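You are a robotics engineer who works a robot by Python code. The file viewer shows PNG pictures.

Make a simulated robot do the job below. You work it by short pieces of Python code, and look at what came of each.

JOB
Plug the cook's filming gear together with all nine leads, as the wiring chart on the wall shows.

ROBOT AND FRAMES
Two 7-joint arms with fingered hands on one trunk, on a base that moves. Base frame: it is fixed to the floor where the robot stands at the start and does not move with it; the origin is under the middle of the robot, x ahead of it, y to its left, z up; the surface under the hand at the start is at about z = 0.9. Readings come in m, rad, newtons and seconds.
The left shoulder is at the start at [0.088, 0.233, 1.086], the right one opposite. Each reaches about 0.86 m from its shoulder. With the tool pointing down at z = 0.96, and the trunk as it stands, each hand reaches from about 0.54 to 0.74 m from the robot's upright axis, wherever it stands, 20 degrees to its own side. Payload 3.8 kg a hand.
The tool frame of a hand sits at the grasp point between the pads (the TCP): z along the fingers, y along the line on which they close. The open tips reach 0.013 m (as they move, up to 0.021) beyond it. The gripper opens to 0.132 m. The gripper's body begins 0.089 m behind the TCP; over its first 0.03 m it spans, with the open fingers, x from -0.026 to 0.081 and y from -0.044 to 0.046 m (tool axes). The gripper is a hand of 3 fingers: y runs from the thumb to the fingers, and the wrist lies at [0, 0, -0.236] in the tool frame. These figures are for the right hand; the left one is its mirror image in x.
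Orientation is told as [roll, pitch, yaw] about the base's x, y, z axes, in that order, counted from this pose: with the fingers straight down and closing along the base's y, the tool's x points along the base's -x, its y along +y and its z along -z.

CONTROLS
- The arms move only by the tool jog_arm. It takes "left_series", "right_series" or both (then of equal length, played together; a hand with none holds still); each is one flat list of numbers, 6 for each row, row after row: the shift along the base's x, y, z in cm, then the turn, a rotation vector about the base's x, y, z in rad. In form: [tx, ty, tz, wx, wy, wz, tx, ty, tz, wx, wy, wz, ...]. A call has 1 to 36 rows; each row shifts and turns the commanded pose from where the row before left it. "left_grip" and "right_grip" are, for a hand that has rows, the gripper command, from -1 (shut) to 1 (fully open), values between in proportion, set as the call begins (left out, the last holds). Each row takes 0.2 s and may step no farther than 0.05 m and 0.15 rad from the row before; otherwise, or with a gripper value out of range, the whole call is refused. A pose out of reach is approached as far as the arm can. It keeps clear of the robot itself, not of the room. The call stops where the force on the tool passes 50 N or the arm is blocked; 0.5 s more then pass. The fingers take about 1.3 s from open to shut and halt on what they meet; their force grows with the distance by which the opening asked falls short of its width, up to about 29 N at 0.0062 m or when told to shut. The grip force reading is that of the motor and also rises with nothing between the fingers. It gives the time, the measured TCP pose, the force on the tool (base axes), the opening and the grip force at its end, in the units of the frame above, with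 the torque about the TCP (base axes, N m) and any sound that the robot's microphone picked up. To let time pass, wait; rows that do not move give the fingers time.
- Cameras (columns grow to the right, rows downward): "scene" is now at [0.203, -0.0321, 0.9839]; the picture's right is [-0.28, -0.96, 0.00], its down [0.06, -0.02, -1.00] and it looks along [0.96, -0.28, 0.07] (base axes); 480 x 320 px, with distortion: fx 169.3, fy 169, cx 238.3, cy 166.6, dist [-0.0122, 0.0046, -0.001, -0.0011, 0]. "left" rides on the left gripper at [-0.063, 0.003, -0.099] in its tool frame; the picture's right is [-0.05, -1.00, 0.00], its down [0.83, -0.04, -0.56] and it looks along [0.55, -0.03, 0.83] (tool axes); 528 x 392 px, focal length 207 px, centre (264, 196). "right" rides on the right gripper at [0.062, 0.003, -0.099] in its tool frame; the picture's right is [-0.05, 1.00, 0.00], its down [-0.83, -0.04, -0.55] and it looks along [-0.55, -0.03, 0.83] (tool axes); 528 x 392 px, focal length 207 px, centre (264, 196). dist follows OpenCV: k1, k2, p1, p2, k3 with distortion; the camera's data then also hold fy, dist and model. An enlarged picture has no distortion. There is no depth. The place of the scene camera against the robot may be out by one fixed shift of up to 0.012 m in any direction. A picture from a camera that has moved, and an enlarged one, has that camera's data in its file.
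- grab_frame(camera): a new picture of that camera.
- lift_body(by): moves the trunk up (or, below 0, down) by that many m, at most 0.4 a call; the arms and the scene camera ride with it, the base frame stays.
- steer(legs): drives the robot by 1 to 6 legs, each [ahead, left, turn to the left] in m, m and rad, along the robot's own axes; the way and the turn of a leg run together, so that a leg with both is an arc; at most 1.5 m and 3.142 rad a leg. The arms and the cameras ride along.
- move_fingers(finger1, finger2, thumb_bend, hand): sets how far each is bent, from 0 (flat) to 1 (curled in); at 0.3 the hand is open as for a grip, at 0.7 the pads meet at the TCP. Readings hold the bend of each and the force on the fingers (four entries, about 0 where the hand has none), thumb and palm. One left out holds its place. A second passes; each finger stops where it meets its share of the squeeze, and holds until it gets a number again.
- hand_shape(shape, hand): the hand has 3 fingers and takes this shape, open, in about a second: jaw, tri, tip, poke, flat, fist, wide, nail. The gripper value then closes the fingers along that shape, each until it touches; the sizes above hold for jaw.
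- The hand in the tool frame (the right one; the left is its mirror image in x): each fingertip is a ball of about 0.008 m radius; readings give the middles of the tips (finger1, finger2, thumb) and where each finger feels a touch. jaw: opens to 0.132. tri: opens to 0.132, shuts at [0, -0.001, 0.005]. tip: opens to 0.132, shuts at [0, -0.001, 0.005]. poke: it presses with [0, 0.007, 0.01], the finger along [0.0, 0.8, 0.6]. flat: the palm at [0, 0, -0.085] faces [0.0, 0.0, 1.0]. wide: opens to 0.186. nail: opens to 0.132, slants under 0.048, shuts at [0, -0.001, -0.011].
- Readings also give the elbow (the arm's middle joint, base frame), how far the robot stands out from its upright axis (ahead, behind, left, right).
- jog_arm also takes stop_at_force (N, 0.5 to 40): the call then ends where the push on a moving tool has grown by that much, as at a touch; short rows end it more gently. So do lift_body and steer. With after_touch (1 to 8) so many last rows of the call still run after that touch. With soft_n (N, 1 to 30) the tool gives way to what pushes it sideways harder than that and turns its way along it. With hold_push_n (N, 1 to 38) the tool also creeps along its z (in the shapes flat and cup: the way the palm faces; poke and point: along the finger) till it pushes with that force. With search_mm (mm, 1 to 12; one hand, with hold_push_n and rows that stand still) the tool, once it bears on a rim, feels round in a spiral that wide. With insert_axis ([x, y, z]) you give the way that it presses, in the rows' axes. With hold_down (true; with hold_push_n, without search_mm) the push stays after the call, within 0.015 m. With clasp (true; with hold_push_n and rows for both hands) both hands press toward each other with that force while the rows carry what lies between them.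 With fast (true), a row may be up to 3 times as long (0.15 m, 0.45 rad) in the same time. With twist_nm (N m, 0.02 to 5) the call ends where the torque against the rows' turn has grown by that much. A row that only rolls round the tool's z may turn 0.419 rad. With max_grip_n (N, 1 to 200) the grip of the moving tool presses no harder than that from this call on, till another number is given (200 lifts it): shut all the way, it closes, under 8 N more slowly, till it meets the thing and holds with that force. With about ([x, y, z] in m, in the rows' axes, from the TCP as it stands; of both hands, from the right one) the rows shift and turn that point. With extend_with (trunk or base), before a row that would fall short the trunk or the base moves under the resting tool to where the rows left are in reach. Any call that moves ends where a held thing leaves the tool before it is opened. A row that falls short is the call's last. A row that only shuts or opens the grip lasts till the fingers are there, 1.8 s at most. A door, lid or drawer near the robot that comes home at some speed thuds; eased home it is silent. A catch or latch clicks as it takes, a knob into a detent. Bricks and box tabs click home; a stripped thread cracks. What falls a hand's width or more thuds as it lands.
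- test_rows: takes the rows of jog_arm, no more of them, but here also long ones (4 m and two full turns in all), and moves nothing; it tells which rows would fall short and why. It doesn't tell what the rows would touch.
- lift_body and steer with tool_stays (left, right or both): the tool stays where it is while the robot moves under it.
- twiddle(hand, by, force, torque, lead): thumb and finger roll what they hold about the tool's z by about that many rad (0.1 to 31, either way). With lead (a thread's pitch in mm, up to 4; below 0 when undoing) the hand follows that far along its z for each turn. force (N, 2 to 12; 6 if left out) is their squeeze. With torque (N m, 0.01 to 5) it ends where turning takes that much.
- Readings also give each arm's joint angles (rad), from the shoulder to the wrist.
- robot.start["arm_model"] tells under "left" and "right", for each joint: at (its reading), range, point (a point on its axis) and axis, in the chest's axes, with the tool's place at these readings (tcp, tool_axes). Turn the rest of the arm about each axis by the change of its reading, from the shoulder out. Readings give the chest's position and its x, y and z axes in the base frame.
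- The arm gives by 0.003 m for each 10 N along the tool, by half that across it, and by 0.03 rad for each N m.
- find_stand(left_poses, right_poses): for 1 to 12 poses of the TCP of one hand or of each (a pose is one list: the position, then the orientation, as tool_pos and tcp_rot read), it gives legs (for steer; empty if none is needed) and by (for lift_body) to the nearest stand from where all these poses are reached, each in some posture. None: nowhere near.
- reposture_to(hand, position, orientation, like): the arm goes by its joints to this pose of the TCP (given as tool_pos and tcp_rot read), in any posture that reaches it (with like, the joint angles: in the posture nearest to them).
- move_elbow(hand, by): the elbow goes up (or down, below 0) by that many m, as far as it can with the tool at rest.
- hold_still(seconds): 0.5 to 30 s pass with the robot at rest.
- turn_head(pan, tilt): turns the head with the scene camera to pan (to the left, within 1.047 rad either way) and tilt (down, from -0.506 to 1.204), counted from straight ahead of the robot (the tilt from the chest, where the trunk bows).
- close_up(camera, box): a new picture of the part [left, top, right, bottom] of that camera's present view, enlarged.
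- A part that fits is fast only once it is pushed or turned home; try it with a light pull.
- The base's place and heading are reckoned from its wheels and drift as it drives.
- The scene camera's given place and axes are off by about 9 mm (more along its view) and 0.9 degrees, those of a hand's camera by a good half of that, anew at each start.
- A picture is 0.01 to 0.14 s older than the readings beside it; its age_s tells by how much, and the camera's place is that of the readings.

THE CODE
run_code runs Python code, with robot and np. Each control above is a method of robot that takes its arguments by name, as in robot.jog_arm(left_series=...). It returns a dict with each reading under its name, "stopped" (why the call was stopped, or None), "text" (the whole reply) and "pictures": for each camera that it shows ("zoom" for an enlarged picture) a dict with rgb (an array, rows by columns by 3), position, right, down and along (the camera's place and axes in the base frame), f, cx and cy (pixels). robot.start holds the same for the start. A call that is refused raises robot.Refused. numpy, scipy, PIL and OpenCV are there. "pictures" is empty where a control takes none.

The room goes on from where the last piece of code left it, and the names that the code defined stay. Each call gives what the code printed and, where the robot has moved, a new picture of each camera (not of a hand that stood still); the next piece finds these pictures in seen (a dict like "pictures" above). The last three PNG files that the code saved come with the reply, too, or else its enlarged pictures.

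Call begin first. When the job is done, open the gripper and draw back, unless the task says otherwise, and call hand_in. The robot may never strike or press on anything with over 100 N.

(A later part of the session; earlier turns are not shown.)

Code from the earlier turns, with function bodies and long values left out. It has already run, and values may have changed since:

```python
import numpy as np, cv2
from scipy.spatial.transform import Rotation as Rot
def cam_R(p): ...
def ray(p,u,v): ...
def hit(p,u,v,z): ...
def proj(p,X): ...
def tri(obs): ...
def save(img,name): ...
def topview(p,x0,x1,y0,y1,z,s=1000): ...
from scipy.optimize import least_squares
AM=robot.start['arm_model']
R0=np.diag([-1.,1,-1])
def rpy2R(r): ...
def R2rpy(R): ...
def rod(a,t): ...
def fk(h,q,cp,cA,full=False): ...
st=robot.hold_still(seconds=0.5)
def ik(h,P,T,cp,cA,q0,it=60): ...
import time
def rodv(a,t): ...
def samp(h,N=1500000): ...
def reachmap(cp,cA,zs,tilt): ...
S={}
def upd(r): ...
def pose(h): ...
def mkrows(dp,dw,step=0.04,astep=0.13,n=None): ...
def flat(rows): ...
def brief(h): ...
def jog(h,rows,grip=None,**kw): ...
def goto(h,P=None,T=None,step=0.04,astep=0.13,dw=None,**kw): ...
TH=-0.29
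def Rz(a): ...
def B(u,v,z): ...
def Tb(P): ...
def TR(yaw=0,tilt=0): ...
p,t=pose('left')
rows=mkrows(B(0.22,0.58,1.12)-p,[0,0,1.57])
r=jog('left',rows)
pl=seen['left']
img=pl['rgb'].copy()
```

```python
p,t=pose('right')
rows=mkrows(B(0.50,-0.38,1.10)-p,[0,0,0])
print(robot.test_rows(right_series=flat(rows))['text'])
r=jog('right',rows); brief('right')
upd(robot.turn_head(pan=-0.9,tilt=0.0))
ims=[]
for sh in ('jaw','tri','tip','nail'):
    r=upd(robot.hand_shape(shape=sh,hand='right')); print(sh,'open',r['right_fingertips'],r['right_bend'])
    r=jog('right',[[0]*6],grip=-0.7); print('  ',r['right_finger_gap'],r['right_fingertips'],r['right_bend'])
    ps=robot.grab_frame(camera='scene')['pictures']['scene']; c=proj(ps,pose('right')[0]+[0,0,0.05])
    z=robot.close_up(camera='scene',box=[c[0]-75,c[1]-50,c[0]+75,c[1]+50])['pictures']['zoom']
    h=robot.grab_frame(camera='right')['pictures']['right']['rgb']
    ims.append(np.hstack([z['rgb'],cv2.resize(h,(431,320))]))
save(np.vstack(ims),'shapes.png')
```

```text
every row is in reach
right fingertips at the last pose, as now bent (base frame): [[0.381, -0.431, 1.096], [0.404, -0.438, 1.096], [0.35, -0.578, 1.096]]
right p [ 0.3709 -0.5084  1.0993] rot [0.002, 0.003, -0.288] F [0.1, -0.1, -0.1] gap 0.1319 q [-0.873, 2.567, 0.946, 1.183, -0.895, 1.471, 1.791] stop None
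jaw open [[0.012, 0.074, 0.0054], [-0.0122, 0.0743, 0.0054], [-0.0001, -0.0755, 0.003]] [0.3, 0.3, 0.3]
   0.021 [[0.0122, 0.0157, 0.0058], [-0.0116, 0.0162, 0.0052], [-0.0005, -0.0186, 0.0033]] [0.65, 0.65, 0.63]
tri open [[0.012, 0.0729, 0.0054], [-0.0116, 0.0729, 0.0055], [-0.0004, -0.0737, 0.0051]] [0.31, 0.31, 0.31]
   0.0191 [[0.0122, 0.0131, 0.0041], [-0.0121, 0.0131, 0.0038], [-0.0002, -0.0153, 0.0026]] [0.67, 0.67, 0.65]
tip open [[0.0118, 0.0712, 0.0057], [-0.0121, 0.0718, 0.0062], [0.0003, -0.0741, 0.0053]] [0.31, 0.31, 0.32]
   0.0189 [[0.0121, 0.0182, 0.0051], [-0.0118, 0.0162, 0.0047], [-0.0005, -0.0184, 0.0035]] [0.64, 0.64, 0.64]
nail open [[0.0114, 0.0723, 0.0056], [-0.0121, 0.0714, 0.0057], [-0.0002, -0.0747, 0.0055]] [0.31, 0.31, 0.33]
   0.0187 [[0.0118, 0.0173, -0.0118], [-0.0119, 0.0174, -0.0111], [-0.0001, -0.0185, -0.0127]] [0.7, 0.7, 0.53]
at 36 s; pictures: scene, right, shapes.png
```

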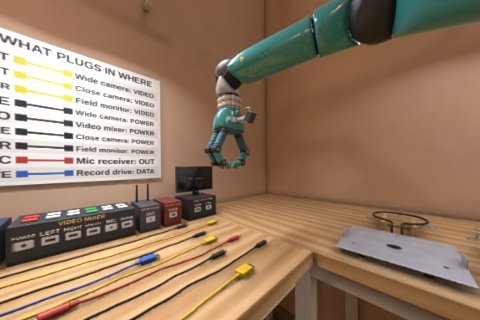

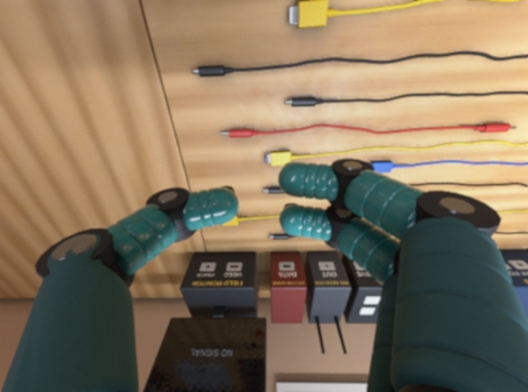

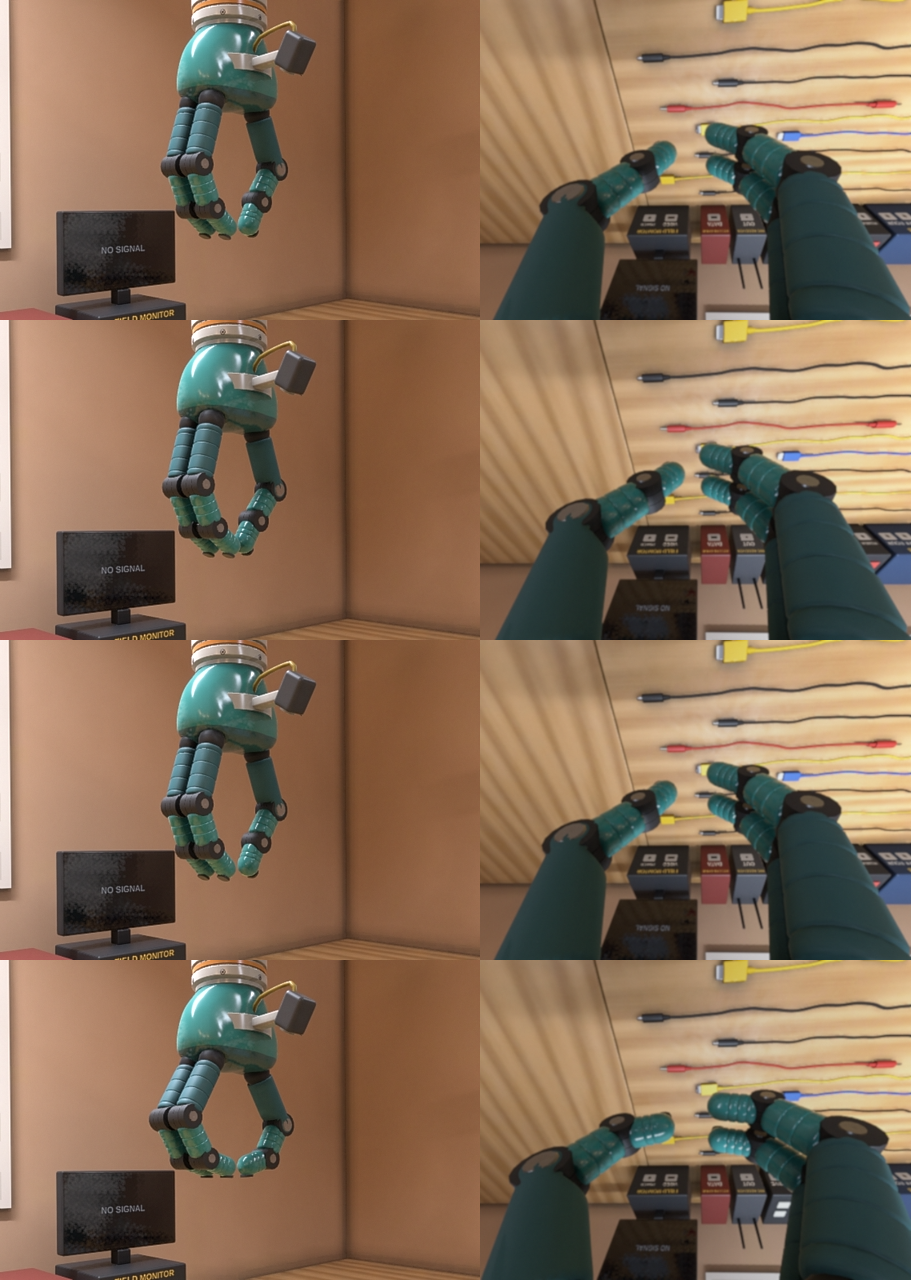

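```python
upd(robot.hand_shape(shape='jaw',hand='right'))
r=goto('right',B(0.52,-0.36,1.02)); brief('right')
def grab(c): return robot.grab_frame(camera=c)['pictures'][c]
def zoom(c,cx,cy,k=6):
    W,H=(480,320) if c=='scene' else (528,392)
    w=W/k/2; h=H/k/2; cx=min(max(cx,w),W-w); cy=min(max(cy,h),H-h)
    return robot.close_up(camera=c,box=[float(cx-w),float(cy-h),float(cx+w),float(cy+h)])['pictures']['zoom']
def ortho(p,u0,u1,v0,v1,z,s=1000):
    us=np.arange(u1,u0,-1/s); vs=np.arange(v1,v0,-1/s)
    U,V=np.meshgrid(us,vs,indexing='ij')
    X=np.stack([U,V,np.full_like(U,z)],-1)@Rz(TH).T
    uv=proj(p,X).astype(np.float32)
    return cv2.remap(p['rgb'],uv[...,0],uv[...,1],cv2.INTER_CUBIC)
def grid(img,u1,v1,s,d=0.05,col=(0,0,0)):
    img=img.copy(); H,W=img.shape[:2]
    for u in np.arange(np.floor(u1/d)*d,u1-H/s,-d):
        y=int(round((u1-u)*s)); cv2.line(img,(0,y),(8,y),col,1); cv2.putText(img,'%.3g'%round(u,3),(10,y+4),0,0.35,col,1)
    for v in np.arange(np.floor(v1/d)*d,v1-W/s,-d):
        x=int(round((v1-v)*s)); cv2.line(img,(x,0),(x,8),col,1); cv2.putText(img,'%.3g'%round(v,3),(x-14,20),0,0.35,col,1)
    return img
pr=grab('right')
save(grid(ortho(pr,0.36,0.85,-0.6,-0.1,0.905,1600),0.85,-0.1,1600),'a.png')
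```

```text
right p [ 0.3895 -0.493   1.0391] rot [0.006, -0.007, -0.289] F [0.2, -0.1, -0.1] gap 0.1321 q [-1.145, 2.559, 1.246, 1.229, -1.087, 1.419, 1.901] stop None
at 38 s; pictures: scene, right, a.png
```

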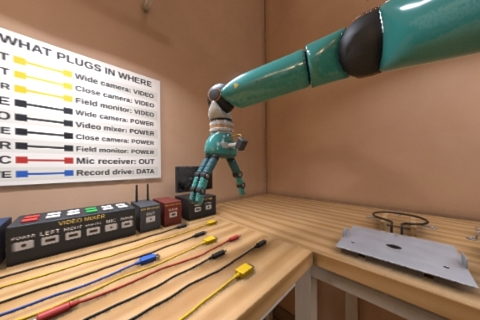

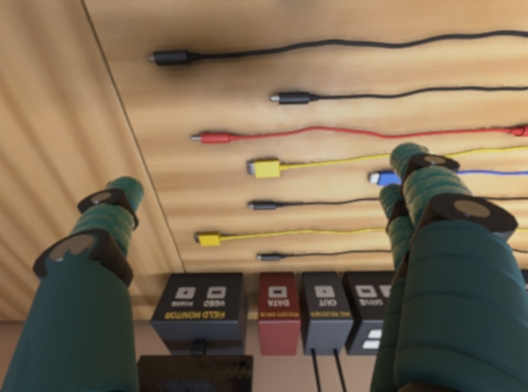

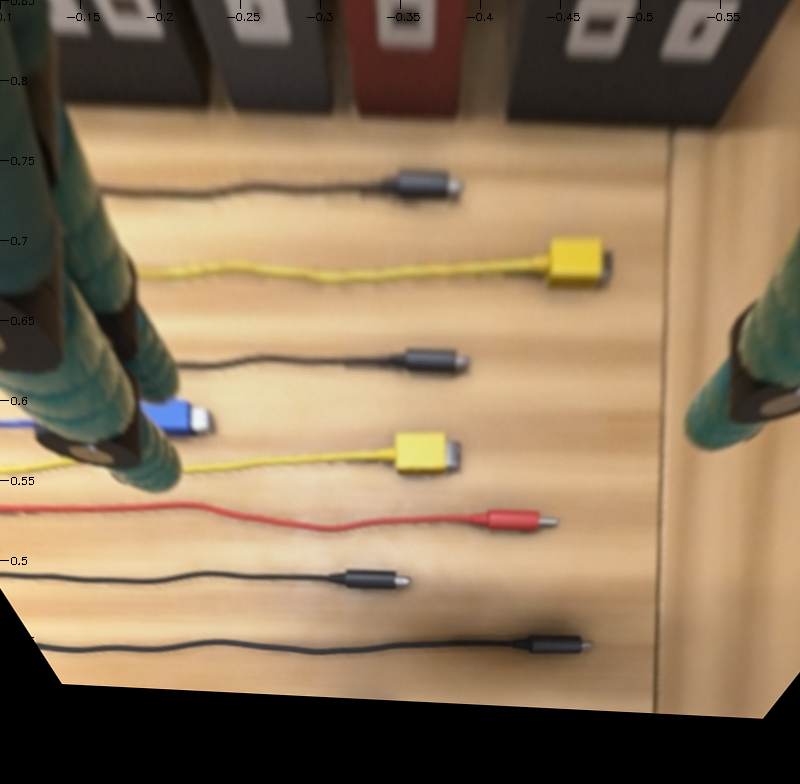

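```python
AX={h:[np.array(a)/np.linalg.norm(a) for a in AM[h]['axis']] for h in AM}
PT={h:np.array(AM[h]['point']) for h in AM}
def fkv(h,Q):
    N=len(Q); R=np.tile(np.eye(3),(N,1,1)); t=np.zeros((N,3)); pts=[];axs=[]
    for i in range(7):
        a=AX[h][i]; p=PT[h][i]
        pts.append(R@p+t); axs.append(R@a)
        Ri=rodv(a,Q[:,i]-AM[h]['at'][i]); t=t+np.einsum('nij,nj->ni',R,p-Ri@p); R=R@Ri
    return R@np.array(AM[h]['tcp'])+t, R@np.array(AM[h]['tool_axes']).T, np.stack(pts,1), np.stack(axs,1)
def ikall(h,P,T,cp=None,cA=None,N=200,Q=None):
    if cp is None: cp=np.array(S['chest position']); cA=S['chest axes']
    C=np.array(cA).T; Pc=C.T@(P-cp); Tc=C.T@T
    lo,hi=np.array(AM[h]['range']).T
    if Q is None: Q=np.random.uniform(lo,hi,(N,7))
    Q=np.array(Q,float)
    for k in range(50):
        p,t,pts,axs=fkv(h,Q)
        e=np.c_[Pc-p,0.3*Rot.from_matrix(Tc@t.transpose(0,2,1)).as_rotvec()]
        J=np.concatenate([np.cross(axs,p[:,None]-pts),0.3*axs],2).transpose(0,2,1)
        dq=np.einsum('nij,ni->nj',J,np.linalg.solve(J@J.transpose(0,2,1)+3e-4*np.eye(6),e[...,None])[...,0])
        dq*=np.minimum(1,0.5/np.abs(dq).max(1))[:,None]; Q=np.clip(Q+dq,lo,hi)
    ok=np.linalg.norm(e,axis=1)<1e-3
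    Q=Q[ok]; mg=np.minimum(Q-lo,hi-Q).min(1); el=pts[ok,3]@C.T+cp
    o=np.argsort(-mg); return Q[o],mg[o],el[o]
t0=time.time()
for h,y,yw in (('right',-0.25,0),('left',0.25,np.pi)):
  for x,z in ((0.6,0.94),(0.5,0.91),(0.4,0.91)):
    Q,mg,el=ikall(h,B(x,y,z),TR(yw))
    print(h,x,len(Q))
    shown=[]
    for q,m,e in zip(Q,mg,el):
        if all(np.abs(q-s).max()>1.2 for s in shown):
            shown.append(q); print('   ',q.round(2),round(m,2),Tb(e).round(2))
            if len(shown)>3: break
print(time.time()-t0)
```

```text
right 0.6 85
    [ 1.8   0.85 -1.83  1.04 -1.13  1.28  2.03] 0.73 [ 0.33 -0.35  1.25]
    [ 1.82  0.84 -1.86  1.04  2.03 -1.27 -1.11] 0.71 [ 0.33 -0.35  1.25]
    [ 1.97 -0.05  2.22  1.04  1.33  1.38  1.02] 0.35 [ 0.33 -0.12  1.23]
    [ 1.78 -0.13  1.78  1.04 -1.46 -1.6  -2.13] 0.27 [ 0.33 -0.12  1.17]
right 0.5 90
    [ 1.72  1.11 -1.72  1.63  1.77 -1.2  -0.76] 0.81 [ 0.29 -0.43  1.25]
    [ 1.81  1.1  -1.86  1.63 -1.31  1.13  2.36] 0.64 [ 0.29 -0.42  1.27]
    [ 2.13 -0.23  2.39  1.61 -1.74 -1.21 -2.44] 0.17 [ 0.3  -0.05  1.25]
    [ 2.13 -0.23  2.39  1.61  1.41  1.21  0.7 ] 0.17 [ 0.3  -0.05  1.25]
right 0.4 78
    [ 1.17  1.24 -1.03  2.05  1.48 -1.53 -0.51] 0.46 [ 0.23 -0.49  1.16]
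    [ 1.06  1.19 -0.87  2.05 -1.71  1.63  2.62] 0.38 [ 0.23 -0.49  1.13]
    [ 2.09  1.21 -2.22  2.05 -1.36  0.9   2.59] 0.34 [ 0.25 -0.44  1.33]
    [ 2.25  1.1  -2.46  2.04  1.91 -0.73 -0.62] 0.11 [ 0.26 -0.4   1.36]
left 0.6 84
    [ 1.81  0.84 -1.84  1.04  2.02 -1.28 -1.12] 0.72 [0.33 0.35 1.25]
    [ 1.85  0.83 -1.95  1.03 -1.04  1.24  2.  ] 0.62 [0.33 0.35 1.26]
    [ 1.95 -0.06  2.17  1.03  1.37  1.41  1.02] 0.35 [0.33 0.12 1.22]
    [ 1.64 -0.13  1.46  1.04 -1.21 -1.75 -2.1 ] 0.26 [0.33 0.13 1.13]
left 0.5 91
    [ 1.64  1.12 -1.61  1.62  1.72 -1.26 -0.76] 0.75 [0.28 0.44 1.23]
    [ 1.72  1.11 -1.73  1.62 -1.37  1.2   2.37] 0.63 [0.28 0.43 1.25]
    [ 2.16 -0.2   2.44  1.61  1.37  1.17  0.71] 0.13 [0.3  0.06 1.26]
    [ 2.04 -0.3   2.23  1.61 -1.63 -1.33 -2.46] 0.1 [0.29 0.04 1.22]
left 0.4 69
    [ 1.18  1.25 -1.03  2.05  1.48 -1.53 -0.52] 0.46 [0.23 0.49 1.16]
    [ 1.98  1.26 -2.07  2.05 -1.41  0.99  2.6 ] 0.4 [0.25 0.45 1.31]
    [ 0.99  1.14 -0.77  2.04 -1.75  1.7   2.6 ] 0.31 [0.22 0.49 1.11]
    [ 2.13  1.19 -2.28  2.05  1.81 -0.86 -0.57] 0.29 [0.25 0.43 1.33]
2.0094172954559326
at 38 s; pictures: none, as the robot has not moved
```

```python
def repost(h,P,T,like):
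    Q,mg,el=ikall(h,P,T,Q=np.array(like)+np.random.normal(0,0.15,(30,7)))
    print('ik',Q[0].round(2) if len(Q) else None)
    r=upd(robot.reposture_to(hand=h,position=[float(x) for x in P],orientation=[float(x) for x in R2rpy(T)],like=[float(x) for x in Q[0]])); brief(h); return r
QN=[1.75,1.0,-1.75,1.4,1.9,-1.25,-0.9]
upd(robot.turn_head(pan=0,tilt=0.2))
goto('right',B(0.48,-0.36,1.22)); brief('right')
try: repost('right',B(0.48,-0.33,1.2),TR(0),QN)
except robot.Refused as e: print('refused',e)
goto('left',B(0.35,0.52,1.22)); brief('left')
try: repost('left',B(0.48,0.33,1.2),TR(np.pi),QN)
except robot.Refused as e: print('refused',e)
```

```text
right p [ 0.3566 -0.4838  1.2182] rot [0.006, -0.007, -0.289] F [-0.3, -0.3, 0.0] gap 0.1321 q [-0.899, 2.56, 1.388, 1.033, -1.091, 1.855, 1.868] stop None
ik [ 2.35  1.29 -1.93  1.37  2.14 -1.69 -1.12]
right p [ 0.366  -0.453   1.1989] rot [0.006, -0.004, -0.289] F [0.3, -0.5, 0.1] gap 0.1321 q [2.295, 1.314, -1.815, 1.384, 2.096, -1.731, -1.089] stop None
left p [0.4838 0.3964 1.2226] rot [0.0, 0.002, 1.281] F [-0.1, 0.2, 0.2] gap 0.1319 q [2.183, 1.794, -1.602, 1.464, -1.25, 2.009, 0.148] stop None
ik [ 2.3   1.27 -1.9   1.36  2.13 -1.69 -1.12]
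left p [0.5544 0.1793 1.2012] rot [0.004, 0.001, 2.854] F [0.1, 0.6, 0.5] gap 0.1319 q [2.267, 1.304, -1.791, 1.37, 2.091, -1.74, -1.089] stop None
at 58 s; pictures: scene, right, left
```

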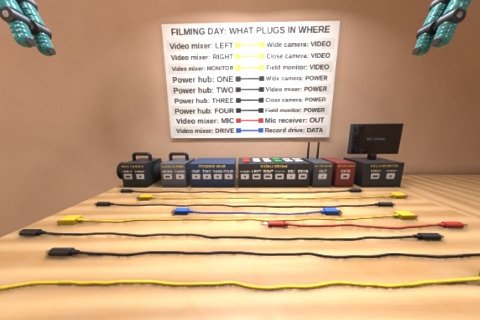

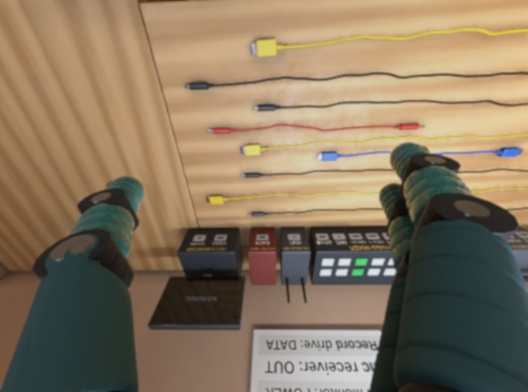

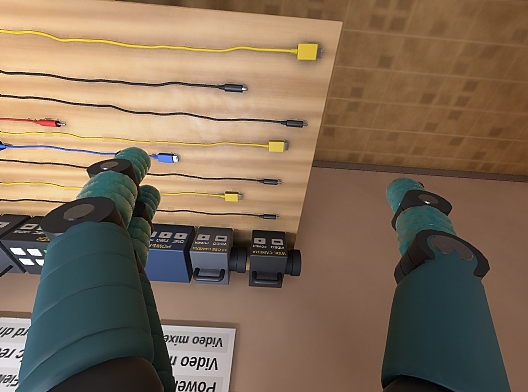

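```python
def base(): 
    x,y,a=S['robot x, y, heading']; return np.r_[Tb([x,y,0])[:2],a-TH]
def drive(u,v,**kw):
    b=base(); d=Rz(-b[2])[:2,:2]@(np.array([u,v])-b[:2])
    r=upd(robot.steer(legs=[[float(d[0]),float(d[1]),float(-b[2])]],**kw)); print('base',base(),r['stopped']); return r
drive(0.16,-0.03)
goto('right',B(0.68,-0.30,1.03),TR(0)); brief('right')
goto('left',B(0.68,0.22,1.03),TR(np.pi)); brief('left')
```

```text
base [ 0.1677 -0.0293  0.006 ] None
right p [ 0.5671 -0.4795  1.0293] rot [-0.003, 0.001, -0.288] F [-0.2, 0.3, -0.2] gap 0.1321 q [2.033, 1.166, -1.874, 1.532, 2.009, -1.339, -0.927] stop None
left p [0.7157 0.0187 1.0299] rot [0.001, -0.004, 2.848] F [-0.5, -0.1, 0.0] gap 0.1319 q [2.0, 1.122, -1.827, 1.522, 1.998, -1.349, -0.892] stop None
at 63 s; pictures: scene, right, left
```

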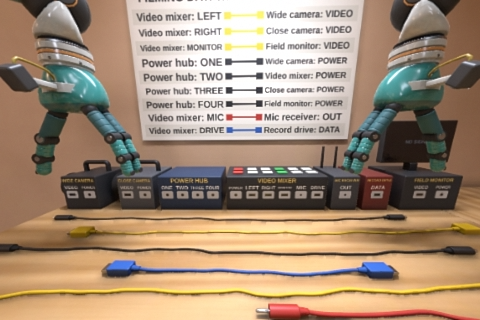

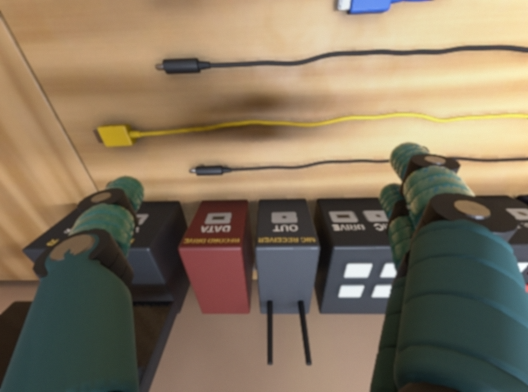

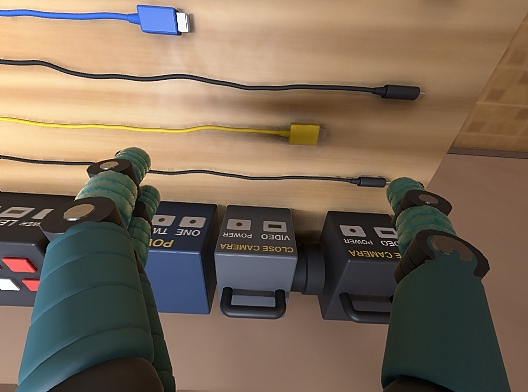

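```python
def face(p,uf,v0,v1,z0,z1,s=4000):
    zs=z1-np.arange(int(round((z1-z0)*s)))/s; vs=v1-np.arange(int(round((v1-v0)*s)))/s
    Z,V=np.meshgrid(zs,vs,indexing='ij')
    X=np.stack([np.full_like(Z,uf),V,Z],-1)@Rz(TH).T
    uv=proj(p,X).astype(np.float32)
    return cv2.remap(p['rgb'],uv[...,0],uv[...,1],cv2.INTER_CUBIC)
def hitu(p,x,y,uf):
    d=Tb(ray(p,x,y)); o=Tb(p['position']); return o+d*(uf-o[0])/d[0]
ps=seen['scene']
names=['WV','WP','CV','CP','H1','H2','H3','H4','MP','ML','MR','MM','MMIC','MD','OUT','DATA','FV','FP']
px=[(71,194.5),(89,194.5),(127,194.5),(144.5,194.5),(167.5,194.5),(183,194.5),(198,194.5),(213,194.5),(235.5,194.5),(252,194.5),(268,194.5),(284,194.5),(300.5,194.5),(317,194.5),(345,194.5),(377,194.5),(420,194.5),(442,194.5)]
PORT={n:hitu(ps,*q,0.79) for n,q in zip(names,px)}
for n in names: print(n,PORT[n])
pr=seen['right'];pl=seen['left']
print(Tb(tri([(pr,285,217.5),(ps,345,194.5)])[0]),Tb(tri([(pl,236,226),(ps,144.5,194.5)])[0]))
zr=zoom('right',285,217,5); zl=zoom('left',254,226,4)
save(np.hstack([zr['rgb'],zl['rgb']])[::-1,::-1],'a.png')
```

```text
WV [0.79   0.3915 0.9336]
WP [0.79   0.3462 0.9338]
CV [0.79   0.2508 0.9342]
CP [0.79   0.207  0.9344]
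H1 [0.79   0.1497 0.9346]
H2 [0.79   0.1111 0.9347]
H3 [0.79   0.0739 0.9348]
H4 [0.79   0.0367 0.9349]
MP [ 0.79  -0.019  0.935]
ML [ 0.79   -0.0599  0.935 ]
MR [ 0.79   -0.0995  0.935 ]
MM [ 0.79   -0.1392  0.935 ]
MMIC [ 0.79   -0.1801  0.935 ]
MD [ 0.79   -0.2212  0.9349]
OUT [ 0.79   -0.2911  0.9348]
DATA [ 0.79   -0.3714  0.9346]
FV [ 0.79   -0.4792  0.9344]
FP [ 0.79   -0.5341  0.9343]
[ 0.7722 -0.2781  0.9425] [0.7822 0.1983 0.941 ]
at 63 s; pictures: a.png
```

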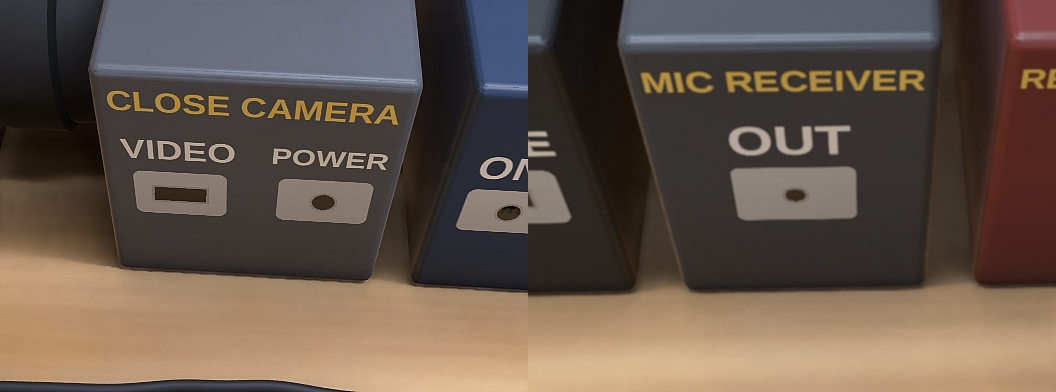

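```python
CAL={'left':np.zeros(6),'right':np.zeros(6),'scene':np.zeros(6)}
def corr(p,c,x=None):
    x=CAL[c] if x is None else x
    q=dict(p); R=cam_R(p); U,_,Vt=np.linalg.svd(R); R=U@Vt
    q['position']=np.array(p['position'])+R.T@x[:3]
    R2=Rot.from_rotvec(x[3:6]).as_matrix()@R
    q['right'],q['down'],q['along']=R2; q['raw']=p; q['cam']=c
    return q
def G(c): return corr(grab(c),c)
def Zm(c,X,k=6,p=None):
    if p is None: p=G(c)
    uv=proj(p,X); return corr(zoom(c,uv[0],uv[1],k),c)
def findplate(p,P,s=6000,wv=0.03,wz=0.024,dbg=None):
    img=face(p,P[0],P[1]-wv,P[1]+wv,P[2]-wz,P[2]+wz,s)
    g=cv2.GaussianBlur(img.min(2),(0,0),1.5)
    val=g[img.max(2)>0]
    if len(val)<1000: return None
    best=None
    t0,_=cv2.threshold(val,0,255,cv2.THRESH_OTSU)
    for t in (t0,t0*1.15,t0*0.85,t0*1.3):
        m=(g>t).astype(np.uint8)
        cs,_=cv2.findContours(m,cv2.RETR_EXTERNAL,cv2.CHAIN_APPROX_NONE)
        for c in cs:
            x,y,w,h=cv2.boundingRect(c); a=cv2.contourArea(c)
            if x==0 or y==0 or x+w>=m.shape[1] or y+h>=m.shape[0]: continue
            if not(0.023<w/s<0.034 and 0.015<h/s<0.024 and a>0.86*w*h): continue
            M=cv2.moments(c); cx,cy=M['m10']/M['m00'],M['m01']/M['m00']
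            Q=np.array([P[0],P[1]+wv-cx/s,P[2]+wz-cy/s]); d=np.linalg.norm(Q-P)
            if best is None or d<best[0]: best=(d,Q,w/s,h/s,cx,cy)
        if best: break
    if dbg is not None:
        if best: cv2.drawMarker(img,(int(best[4]),int(best[5])),(255,0,0),0,15,1)
        dbg.append(cv2.resize(img,None,fx=.4,fy=.4))
    return None if best is None else (best[1],best[2],best[3])
def mosaic(ims,n):
    h=max(i.shape[0] for i in ims); w=max(i.shape[1] for i in ims)
    out=np.zeros((h*int(np.ceil(len(ims)/n)),w*n,3),np.uint8)
    for k,i in enumerate(ims): out[k//n*h:k//n*h+i.shape[0],k%n*w:k%n*w+i.shape[1]]=i
    return out
for n in names:
    PORT[n]=np.array([0.778,-0.03+(PORT[n][1]+0.03)*0.96,0.942])
OBS=[]
def observe(c,ns,dbg=None):
    p=G(c); out={}
    for n in ns:
        uv=proj(p,B(*PORT[n])); W,H=(480,320) if c=='scene' else (528,392)
        if not(20<uv[0]<W-20 and 20<uv[1]<H-20): continue
        d=np.linalg.norm(B(*PORT[n])-p['position'])
        z=Zm(c,B(*PORT[n]),min(6,max(2.5,d*25)),p); r=findplate(z,PORT[n],dbg=dbg)
        if r is not None:
            raw={k:v for k,v in z['raw'].items() if k!='rgb'}
            OBS.append((c,n,raw,proj(z,B(*r[0])))); out[n]=r
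    return out
dbg=[]
print(observe('right',['MMIC','MD','OUT','DATA'],dbg)); print(observe('left',['WP','CV','CP','H1','H2'],dbg))
save(mosaic(dbg,5),'a.png')
```

```text
{'MMIC': (array([ 0.778 , -0.1712,  0.9398]), 0.025, 0.019833333333333335), 'MD': (array([ 0.778 , -0.2086,  0.9389]), 0.029, 0.020166666666666666), 'OUT': (array([ 0.778 , -0.2777,  0.9367]), 0.029333333333333333, 0.02), 'DATA': (array([ 0.778 , -0.3575,  0.9342]), 0.029833333333333333, 0.02033333333333333)}
{'WP': (array([0.778 , 0.3297, 0.9524]), 0.025833333333333333, 0.018), 'CV': (array([0.778 , 0.2405, 0.9497]), 0.0265, 0.018166666666666668), 'CP': (array([0.778 , 0.1998, 0.9485]), 0.02666666666666667, 0.0185), 'H1': (array([0.778 , 0.1469, 0.9469]), 0.027, 0.018333333333333333), 'H2': (array([0.778 , 0.1127, 0.9455]), 0.025833333333333333, 0.0185)}
at 63 s; pictures: a.png
```

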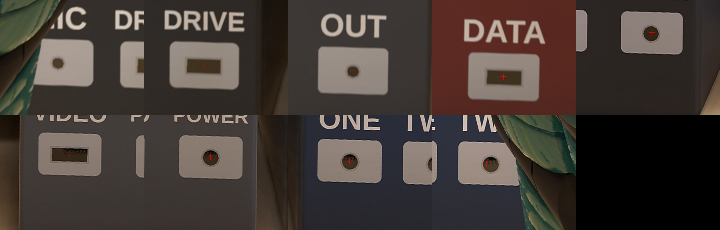

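```python
_fp=findplate
def findplate(p,P,s=6000,wv=0.03,wz=0.024,dbg=None):
    r=_fp(p,P,s,wv,wz,dbg)
    if r is None: return None
    Q=r[0]; im=face(p,Q[0],Q[1]-r[1]/2-0.0015,Q[1]+r[1]/2+0.0015,Q[2]-r[2]/2-0.0015,Q[2]+r[2]/2+0.0015,2000).astype(int)
    teal=(im[...,1]>im[...,0]*1.35+6)&(im[...,1]>im[...,2]*0.85)
    if teal.sum()>6 or (im.max(2)==0).sum()>0: return None
    return r
OBS=[]
def TRr(yaw,tilt,roll): return Rz(TH)@Rot.from_euler('xyz',[roll,-tilt,yaw]).as_matrix()@R0
def handT(h,yaw=0,tilt=0,roll=0):
    T=TRr(yaw,tilt,roll)
    return T if h=='right' else T@Rz(np.pi)
poses=[(0.68,0,1.03,0,0,0),(0.70,0.0,0.99,0,0.4,0),(0.69,-0.05,1.0,0.55,0.1,0),(0.69,0.05,1.0,-0.55,0.1,0),(0.62,0,1.0,0,0.45,0.3),(0.64,0.0,1.02,0,0.2,-0.35),(0.72,0.0,1.0,0,-0.1,0),(0.58,0,1.08,0,0,0)]
for h,v0,ns in (('right',-0.29,names[9:]),('left',0.2,names[:9])):
    for u,dv,z,yw,tl,rl in poses:
        goto(h,B(u,v0+dv,z),handT(h,yw,tl,rl))
        if S['stopped']: brief(h); break
        upd(robot.hold_still(seconds=0.6))
        o=observe(h,ns); print(h,Tb(pose(h)[0]),list(o))
```

```text
right [ 0.6798 -0.2894  1.0289] ['MMIC', 'MD', 'OUT', 'DATA']
right [ 0.6995 -0.2904  0.9909] ['MD', 'OUT', 'DATA', 'FP']
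right [ 0.6921 -0.3405  1.0006] ['MM', 'MMIC', 'MD', 'OUT', 'DATA', 'FV']
right [ 0.6883 -0.2393  0.9974] ['MD', 'OUT', 'DATA', 'FV']
right [ 0.6213 -0.2907  1.0003] ['MR', 'MM', 'MMIC', 'MD', 'OUT', 'DATA']
right [ 0.638  -0.2902  1.0212] ['MD', 'OUT', 'DATA', 'FV', 'FP']
right [ 0.7204 -0.2923  1.0019] ['MD', 'OUT', 'DATA']
right [ 0.5789 -0.2853  1.0793] ['MM', 'MMIC', 'MD', 'OUT', 'DATA', 'FV', 'FP']
left [0.6799 0.2001 1.0317] ['WP', 'H1']
left [0.7014 0.1985 0.9911] ['CV', 'CP', 'H1', 'MP']
left [0.6921 0.1502 0.9984] ['WV', 'WP', 'CV', 'H1', 'H4']
left [0.6885 0.2503 1.    ] ['WV', 'CP', 'H3', 'H4']
left [0.6187 0.1986 1.0034] ['WP', 'CV', 'CP', 'H1', 'MP']
left [0.6403 0.2002 1.0184] ['CV', 'CP', 'H1', 'H2', 'H3', 'H4']
left [0.7189 0.2019 1.0002] ['CV', 'CP', 'H1']
left [0.5815 0.1967 1.0796] ['WV', 'H1', 'H4']
at 95 s; pictures: scene, right, left, 267_zoom.png, 268_zoom.png, 269_zoom.png
```

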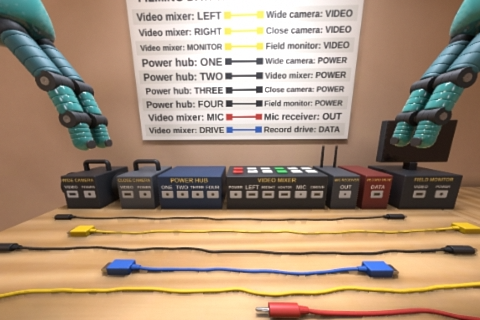

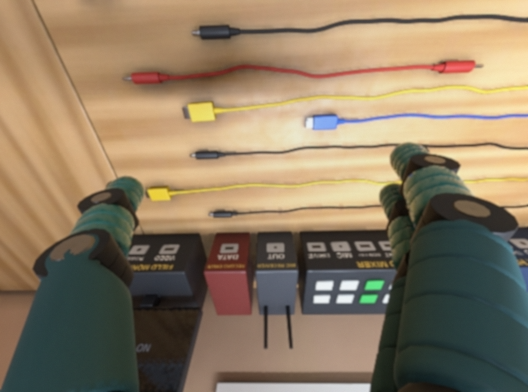

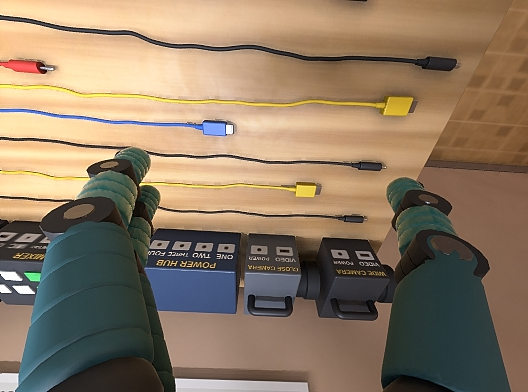

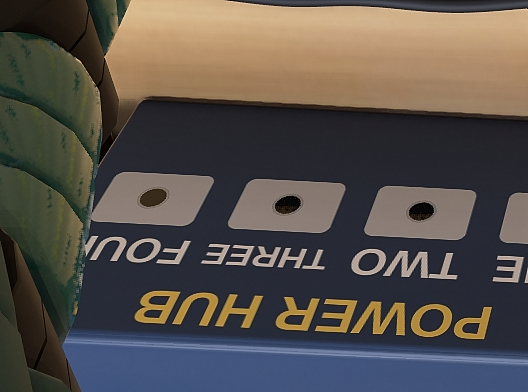

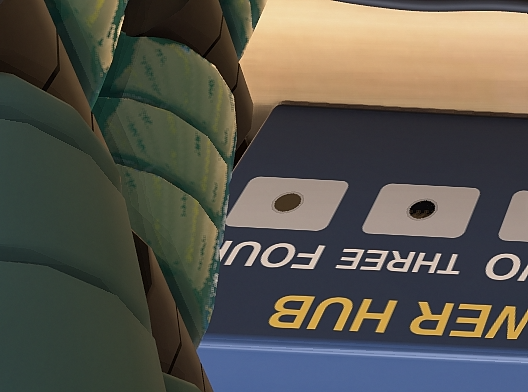

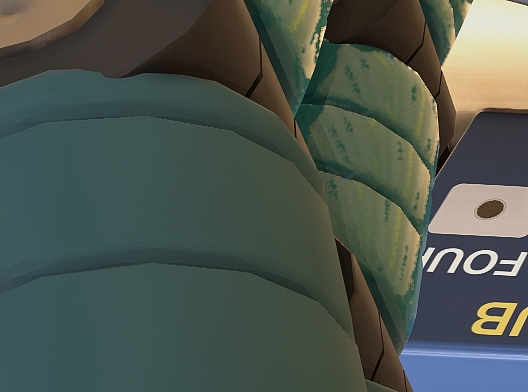

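```python
for pan,tl in ((0,0.2),(0.5,0.5),(-0.5,0.0)):
    upd(robot.turn_head(pan=pan,tilt=tl)); upd(robot.hold_still(seconds=0.5)); print(list(observe('scene',names)))
upd(robot.turn_head(pan=0,tilt=0.3))
cams=['left','right','scene']
def resid(x,obs,det=False):
    out=[]
    for c,n,raw,uv in obs:
        k=cams.index(c); p=corr(raw,c,x[6*k:6*k+6]); i=names.index(n); X=B(*x[18+3*i:21+3*i])
        d=np.linalg.norm(X-p['position'])
        out.append((proj(p,X)-uv)/p['f']*d*1000)
    if det: return np.array(out)
    return np.r_[np.ravel(out),x[:18]/np.tile([.01,.01,.01,.02,.02,.02],3)*0.5]
x0=np.r_[np.zeros(18),np.ravel([PORT[n] for n in names])]
sol=least_squares(resid,x0,args=(OBS,),loss='soft_l1',f_scale=0.5,x_scale=0.001,max_nfev=40)
E=resid(sol.x,OBS,True)
print(sol.x[:18].reshape(3,6))
for i,n in enumerate(names): print(n,sol.x[18+3*i:21+3*i])
for c in cams: 
    e=np.array([e for e,o in zip(E,OBS) if o[0]==c]); print(c,len(e),np.median(abs(e),0),abs(e).max(0))
print([(o[0],o[1],e.round(1)) for e,o in zip(E,OBS) if abs(e).max()>1.0])
```

```text
['WV', 'WP', 'CV', 'CP', 'H1', 'H2', 'H3', 'H4', 'MP', 'ML', 'MR', 'MM', 'MMIC', 'MD', 'OUT', 'DATA', 'FV', 'FP']
['WP', 'CV', 'CP', 'H1', 'H2', 'H3', 'H4', 'MP', 'ML', 'MR', 'MM']
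['H3', 'H4', 'MP', 'ML', 'MR', 'MM', 'MMIC', 'MD', 'OUT', 'DATA', 'FV', 'FP']
[[-0.001   0.0015  0.0007 -0.0096  0.0208 -0.0014]
 [ 0.0036  0.0007  0.0096 -0.0036  0.0209  0.0066]
 [ 0.0049 -0.0042  0.0075  0.009  -0.0027 -0.0057]]
WV [0.7899 0.3725 0.9379]
WP [0.7901 0.3311 0.9379]
CV [0.7867 0.2356 0.9387]
CP [0.7852 0.1927 0.9391]
H1 [0.7842 0.1379 0.9391]
H2 [0.7835 0.1015 0.9392]
H3 [0.782  0.0646 0.9396]
H4 [0.7807 0.0282 0.9399]
MP [ 0.7779 -0.0261  0.9407]
ML [ 0.7769 -0.0642  0.9408]
MR [ 0.7747 -0.102   0.9414]
MM [ 0.7739 -0.14    0.9415]
MMIC [ 0.7734 -0.1778  0.9414]
MD [ 0.7726 -0.2155  0.9414]
OUT [ 0.7713 -0.2801  0.9416]
DATA [ 0.7697 -0.3538  0.9418]
FV [ 0.7675 -0.4514  0.9422]
FP [ 0.7669 -0.5018  0.9421]
left 32 [0.4444 0.347 ] [1.9402 1.1697]
right 39 [0.2309 0.2368] [2.072  0.9267]
scene 41 [0.1902 0.1047] [0.6009 0.7477]
[('right', 'MMIC', array([1.5, 0. ])), ('right', 'MD', array([ 1.3, -0.1])), ('right', 'OUT', array([ 1.1, -0.1])), ('right', 'MMIC', array([-1.1,  0.1])), ('right', 'MD', array([-1.4,  0.1])), ('right', 'OUT', array([-1.7, -0. ])), ('right', 'DATA', array([-2.1,  0.1])), ('right', 'MD', array([-1.1, -0.5])), ('left', 'WP', array([-1.2, -0.1])), ('left', 'WP', array([0.2, 1.2])), ('left', 'H4', array([1.9, 0.4])), ('left', 'WP', array([ 1.1, -0.5])), ('left', 'H4', array([-1.5, -0.3]))]
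at 102 s; pictures: scene, 319_zoom.png, 320_zoom.png, 321_zoom.png
```

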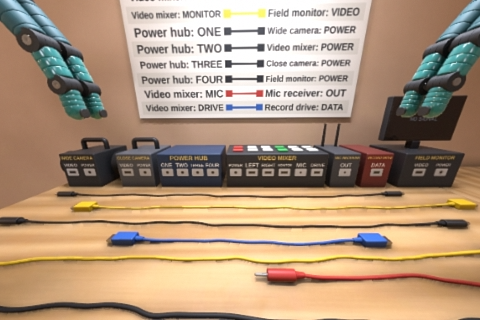

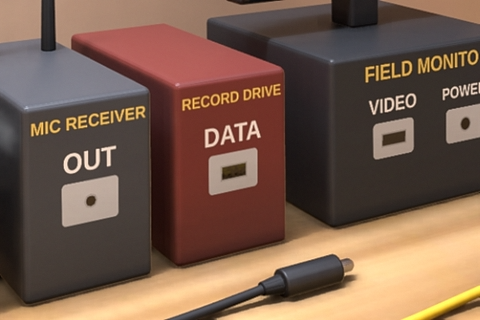

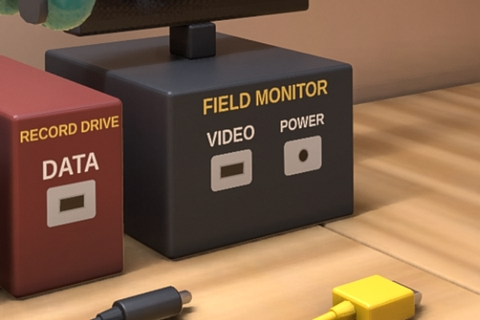

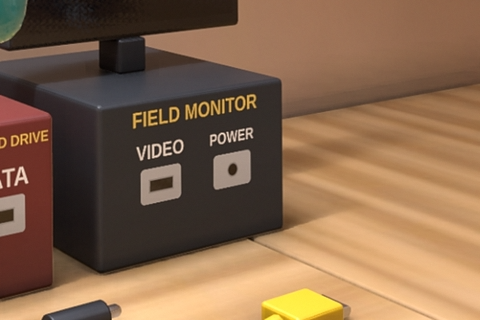

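```python
for k,c in enumerate(cams): CAL[c]=sol.x[6*k:6*k+6].copy()
PB={n:B(*sol.x[18+3*i:21+3*i]) for i,n in enumerate(names)}
TH=-0.316
PORT={n:Tb(PB[n]) for n in names}
print({n:PORT[n].round(4).tolist() for n in names})
goto('right',B(0.62,-0.31,1.02),handT('right',0,-0.3)); brief('right')
goto('left',B(0.62,0.27,1.02),handT('left',0,-0.3)); brief('left')
upd(robot.hold_still(seconds=0.5))
pr=G('right'); pl=G('left')
save(grid(ortho(pr,0.4,0.8,-0.55,-0.05,0.906,1800),0.8,-0.05,1800),'a.png')
save(grid(ortho(pl,0.4,0.8,0.0,0.5,0.906,1800),0.8,0.5,1800),'b.png')
```

```text
{'WV': [0.78, 0.3929, 0.9379], 'WP': [0.7813, 0.3515, 0.9379], 'CV': [0.7804, 0.256, 0.9387], 'CP': [0.7799, 0.213, 0.9391], 'H1': [0.7804, 0.1583, 0.9391], 'H2': [0.7806, 0.1219, 0.9392], 'H3': [0.78, 0.0849, 0.9396], 'H4': [0.7797, 0.0485, 0.9399], 'MP': [0.7784, -0.0059, 0.9407], 'ML': [0.7783, -0.044, 0.9408], 'MR': [0.7771, -0.0818, 0.9414], 'MM': [0.7773, -0.1198, 0.9415], 'MMIC': [0.7778, -0.1576, 0.9414], 'MD': [0.778, -0.1954, 0.9414], 'OUT': [0.7783, -0.26, 0.9416], 'DATA': [0.7787, -0.3337, 0.9418], 'FV': [0.779, -0.4313, 0.9422], 'FP': [0.7796, -0.4816, 0.9421]}
right p [ 0.4942 -0.4879  1.0198] rot [-0.002, 0.304, -0.319] F [0.3, -0.2, -0.6] gap 0.1321 q [2.032, 1.197, -1.96, 1.522, 2.189, -1.529, -1.004] stop None
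left p [0.6741 0.0642 1.0188] rot [0.011, -0.302, 2.821] F [-0.6, -0.2, 0.0] gap 0.1319 q [1.934, 1.133, -1.826, 1.438, 2.142, -1.585, -1.035] stop None
at 104 s; pictures: scene, right, left, a.png, b.png
```

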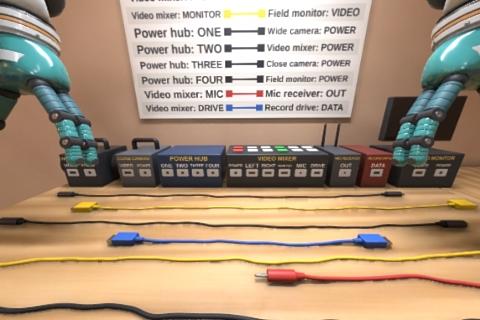

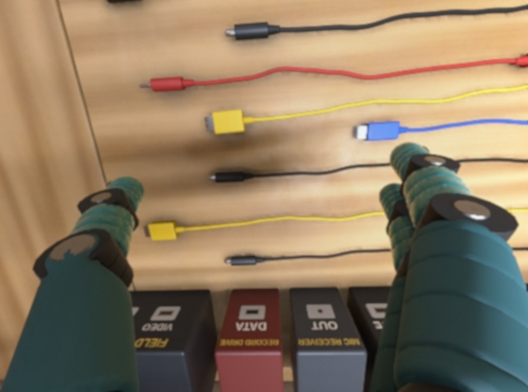

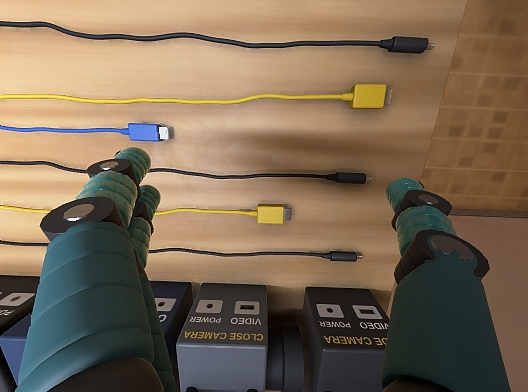

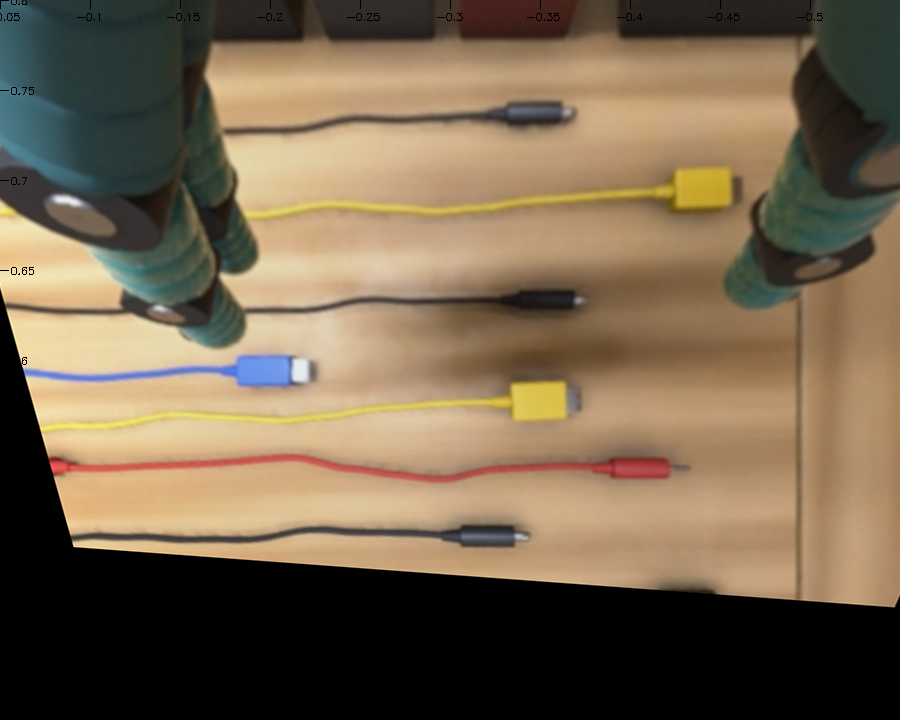

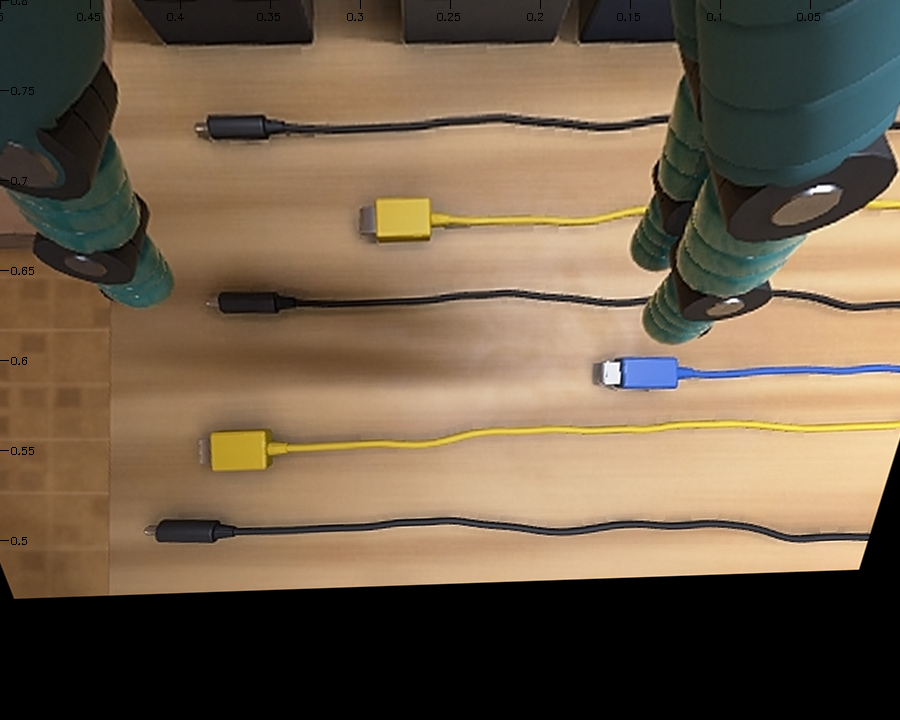

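```python
ims=[];ims2=[]
def mmgrid(img,s,d=0.005):
    img=img.copy(); H,W=img.shape[:2]
    for k in range(int(W/s/d)+1): cv2.line(img,(int(k*d*s),0),(int(k*d*s),10 if k%2==0 else 5),(0,0,0),1)
    for k in range(int(H/s/d)+1): cv2.line(img,(0,int(k*d*s)),(10 if k%2==0 else 5,int(k*d*s)),(0,0,0),1)
    return img
for c,u,v in (('left',0.678,0.278),('left',0.632,0.36),('left',0.593,0.143),('right',0.540,-0.408),('right',0.578,-0.352),('right',0.633,-0.355)):
    z=Zm(c,B(u,v,0.906),5); ims.append(mmgrid(ortho(z,u-0.02,u+0.02,v-0.035,v+0.035,0.906,8000),8000))
save(mosaic(ims,2),'a.png')
for u,v in ((0.593,-0.2),(0.54,-0.075),(0.678,0.278),(0.632,0.36)):
    z=Zm('scene',B(u,v,0.906),6); ims2.append(z['rgb'])
save(mosaic(ims2,2),'b.png')
```

```text
at 104 s; pictures: a.png, b.png
```

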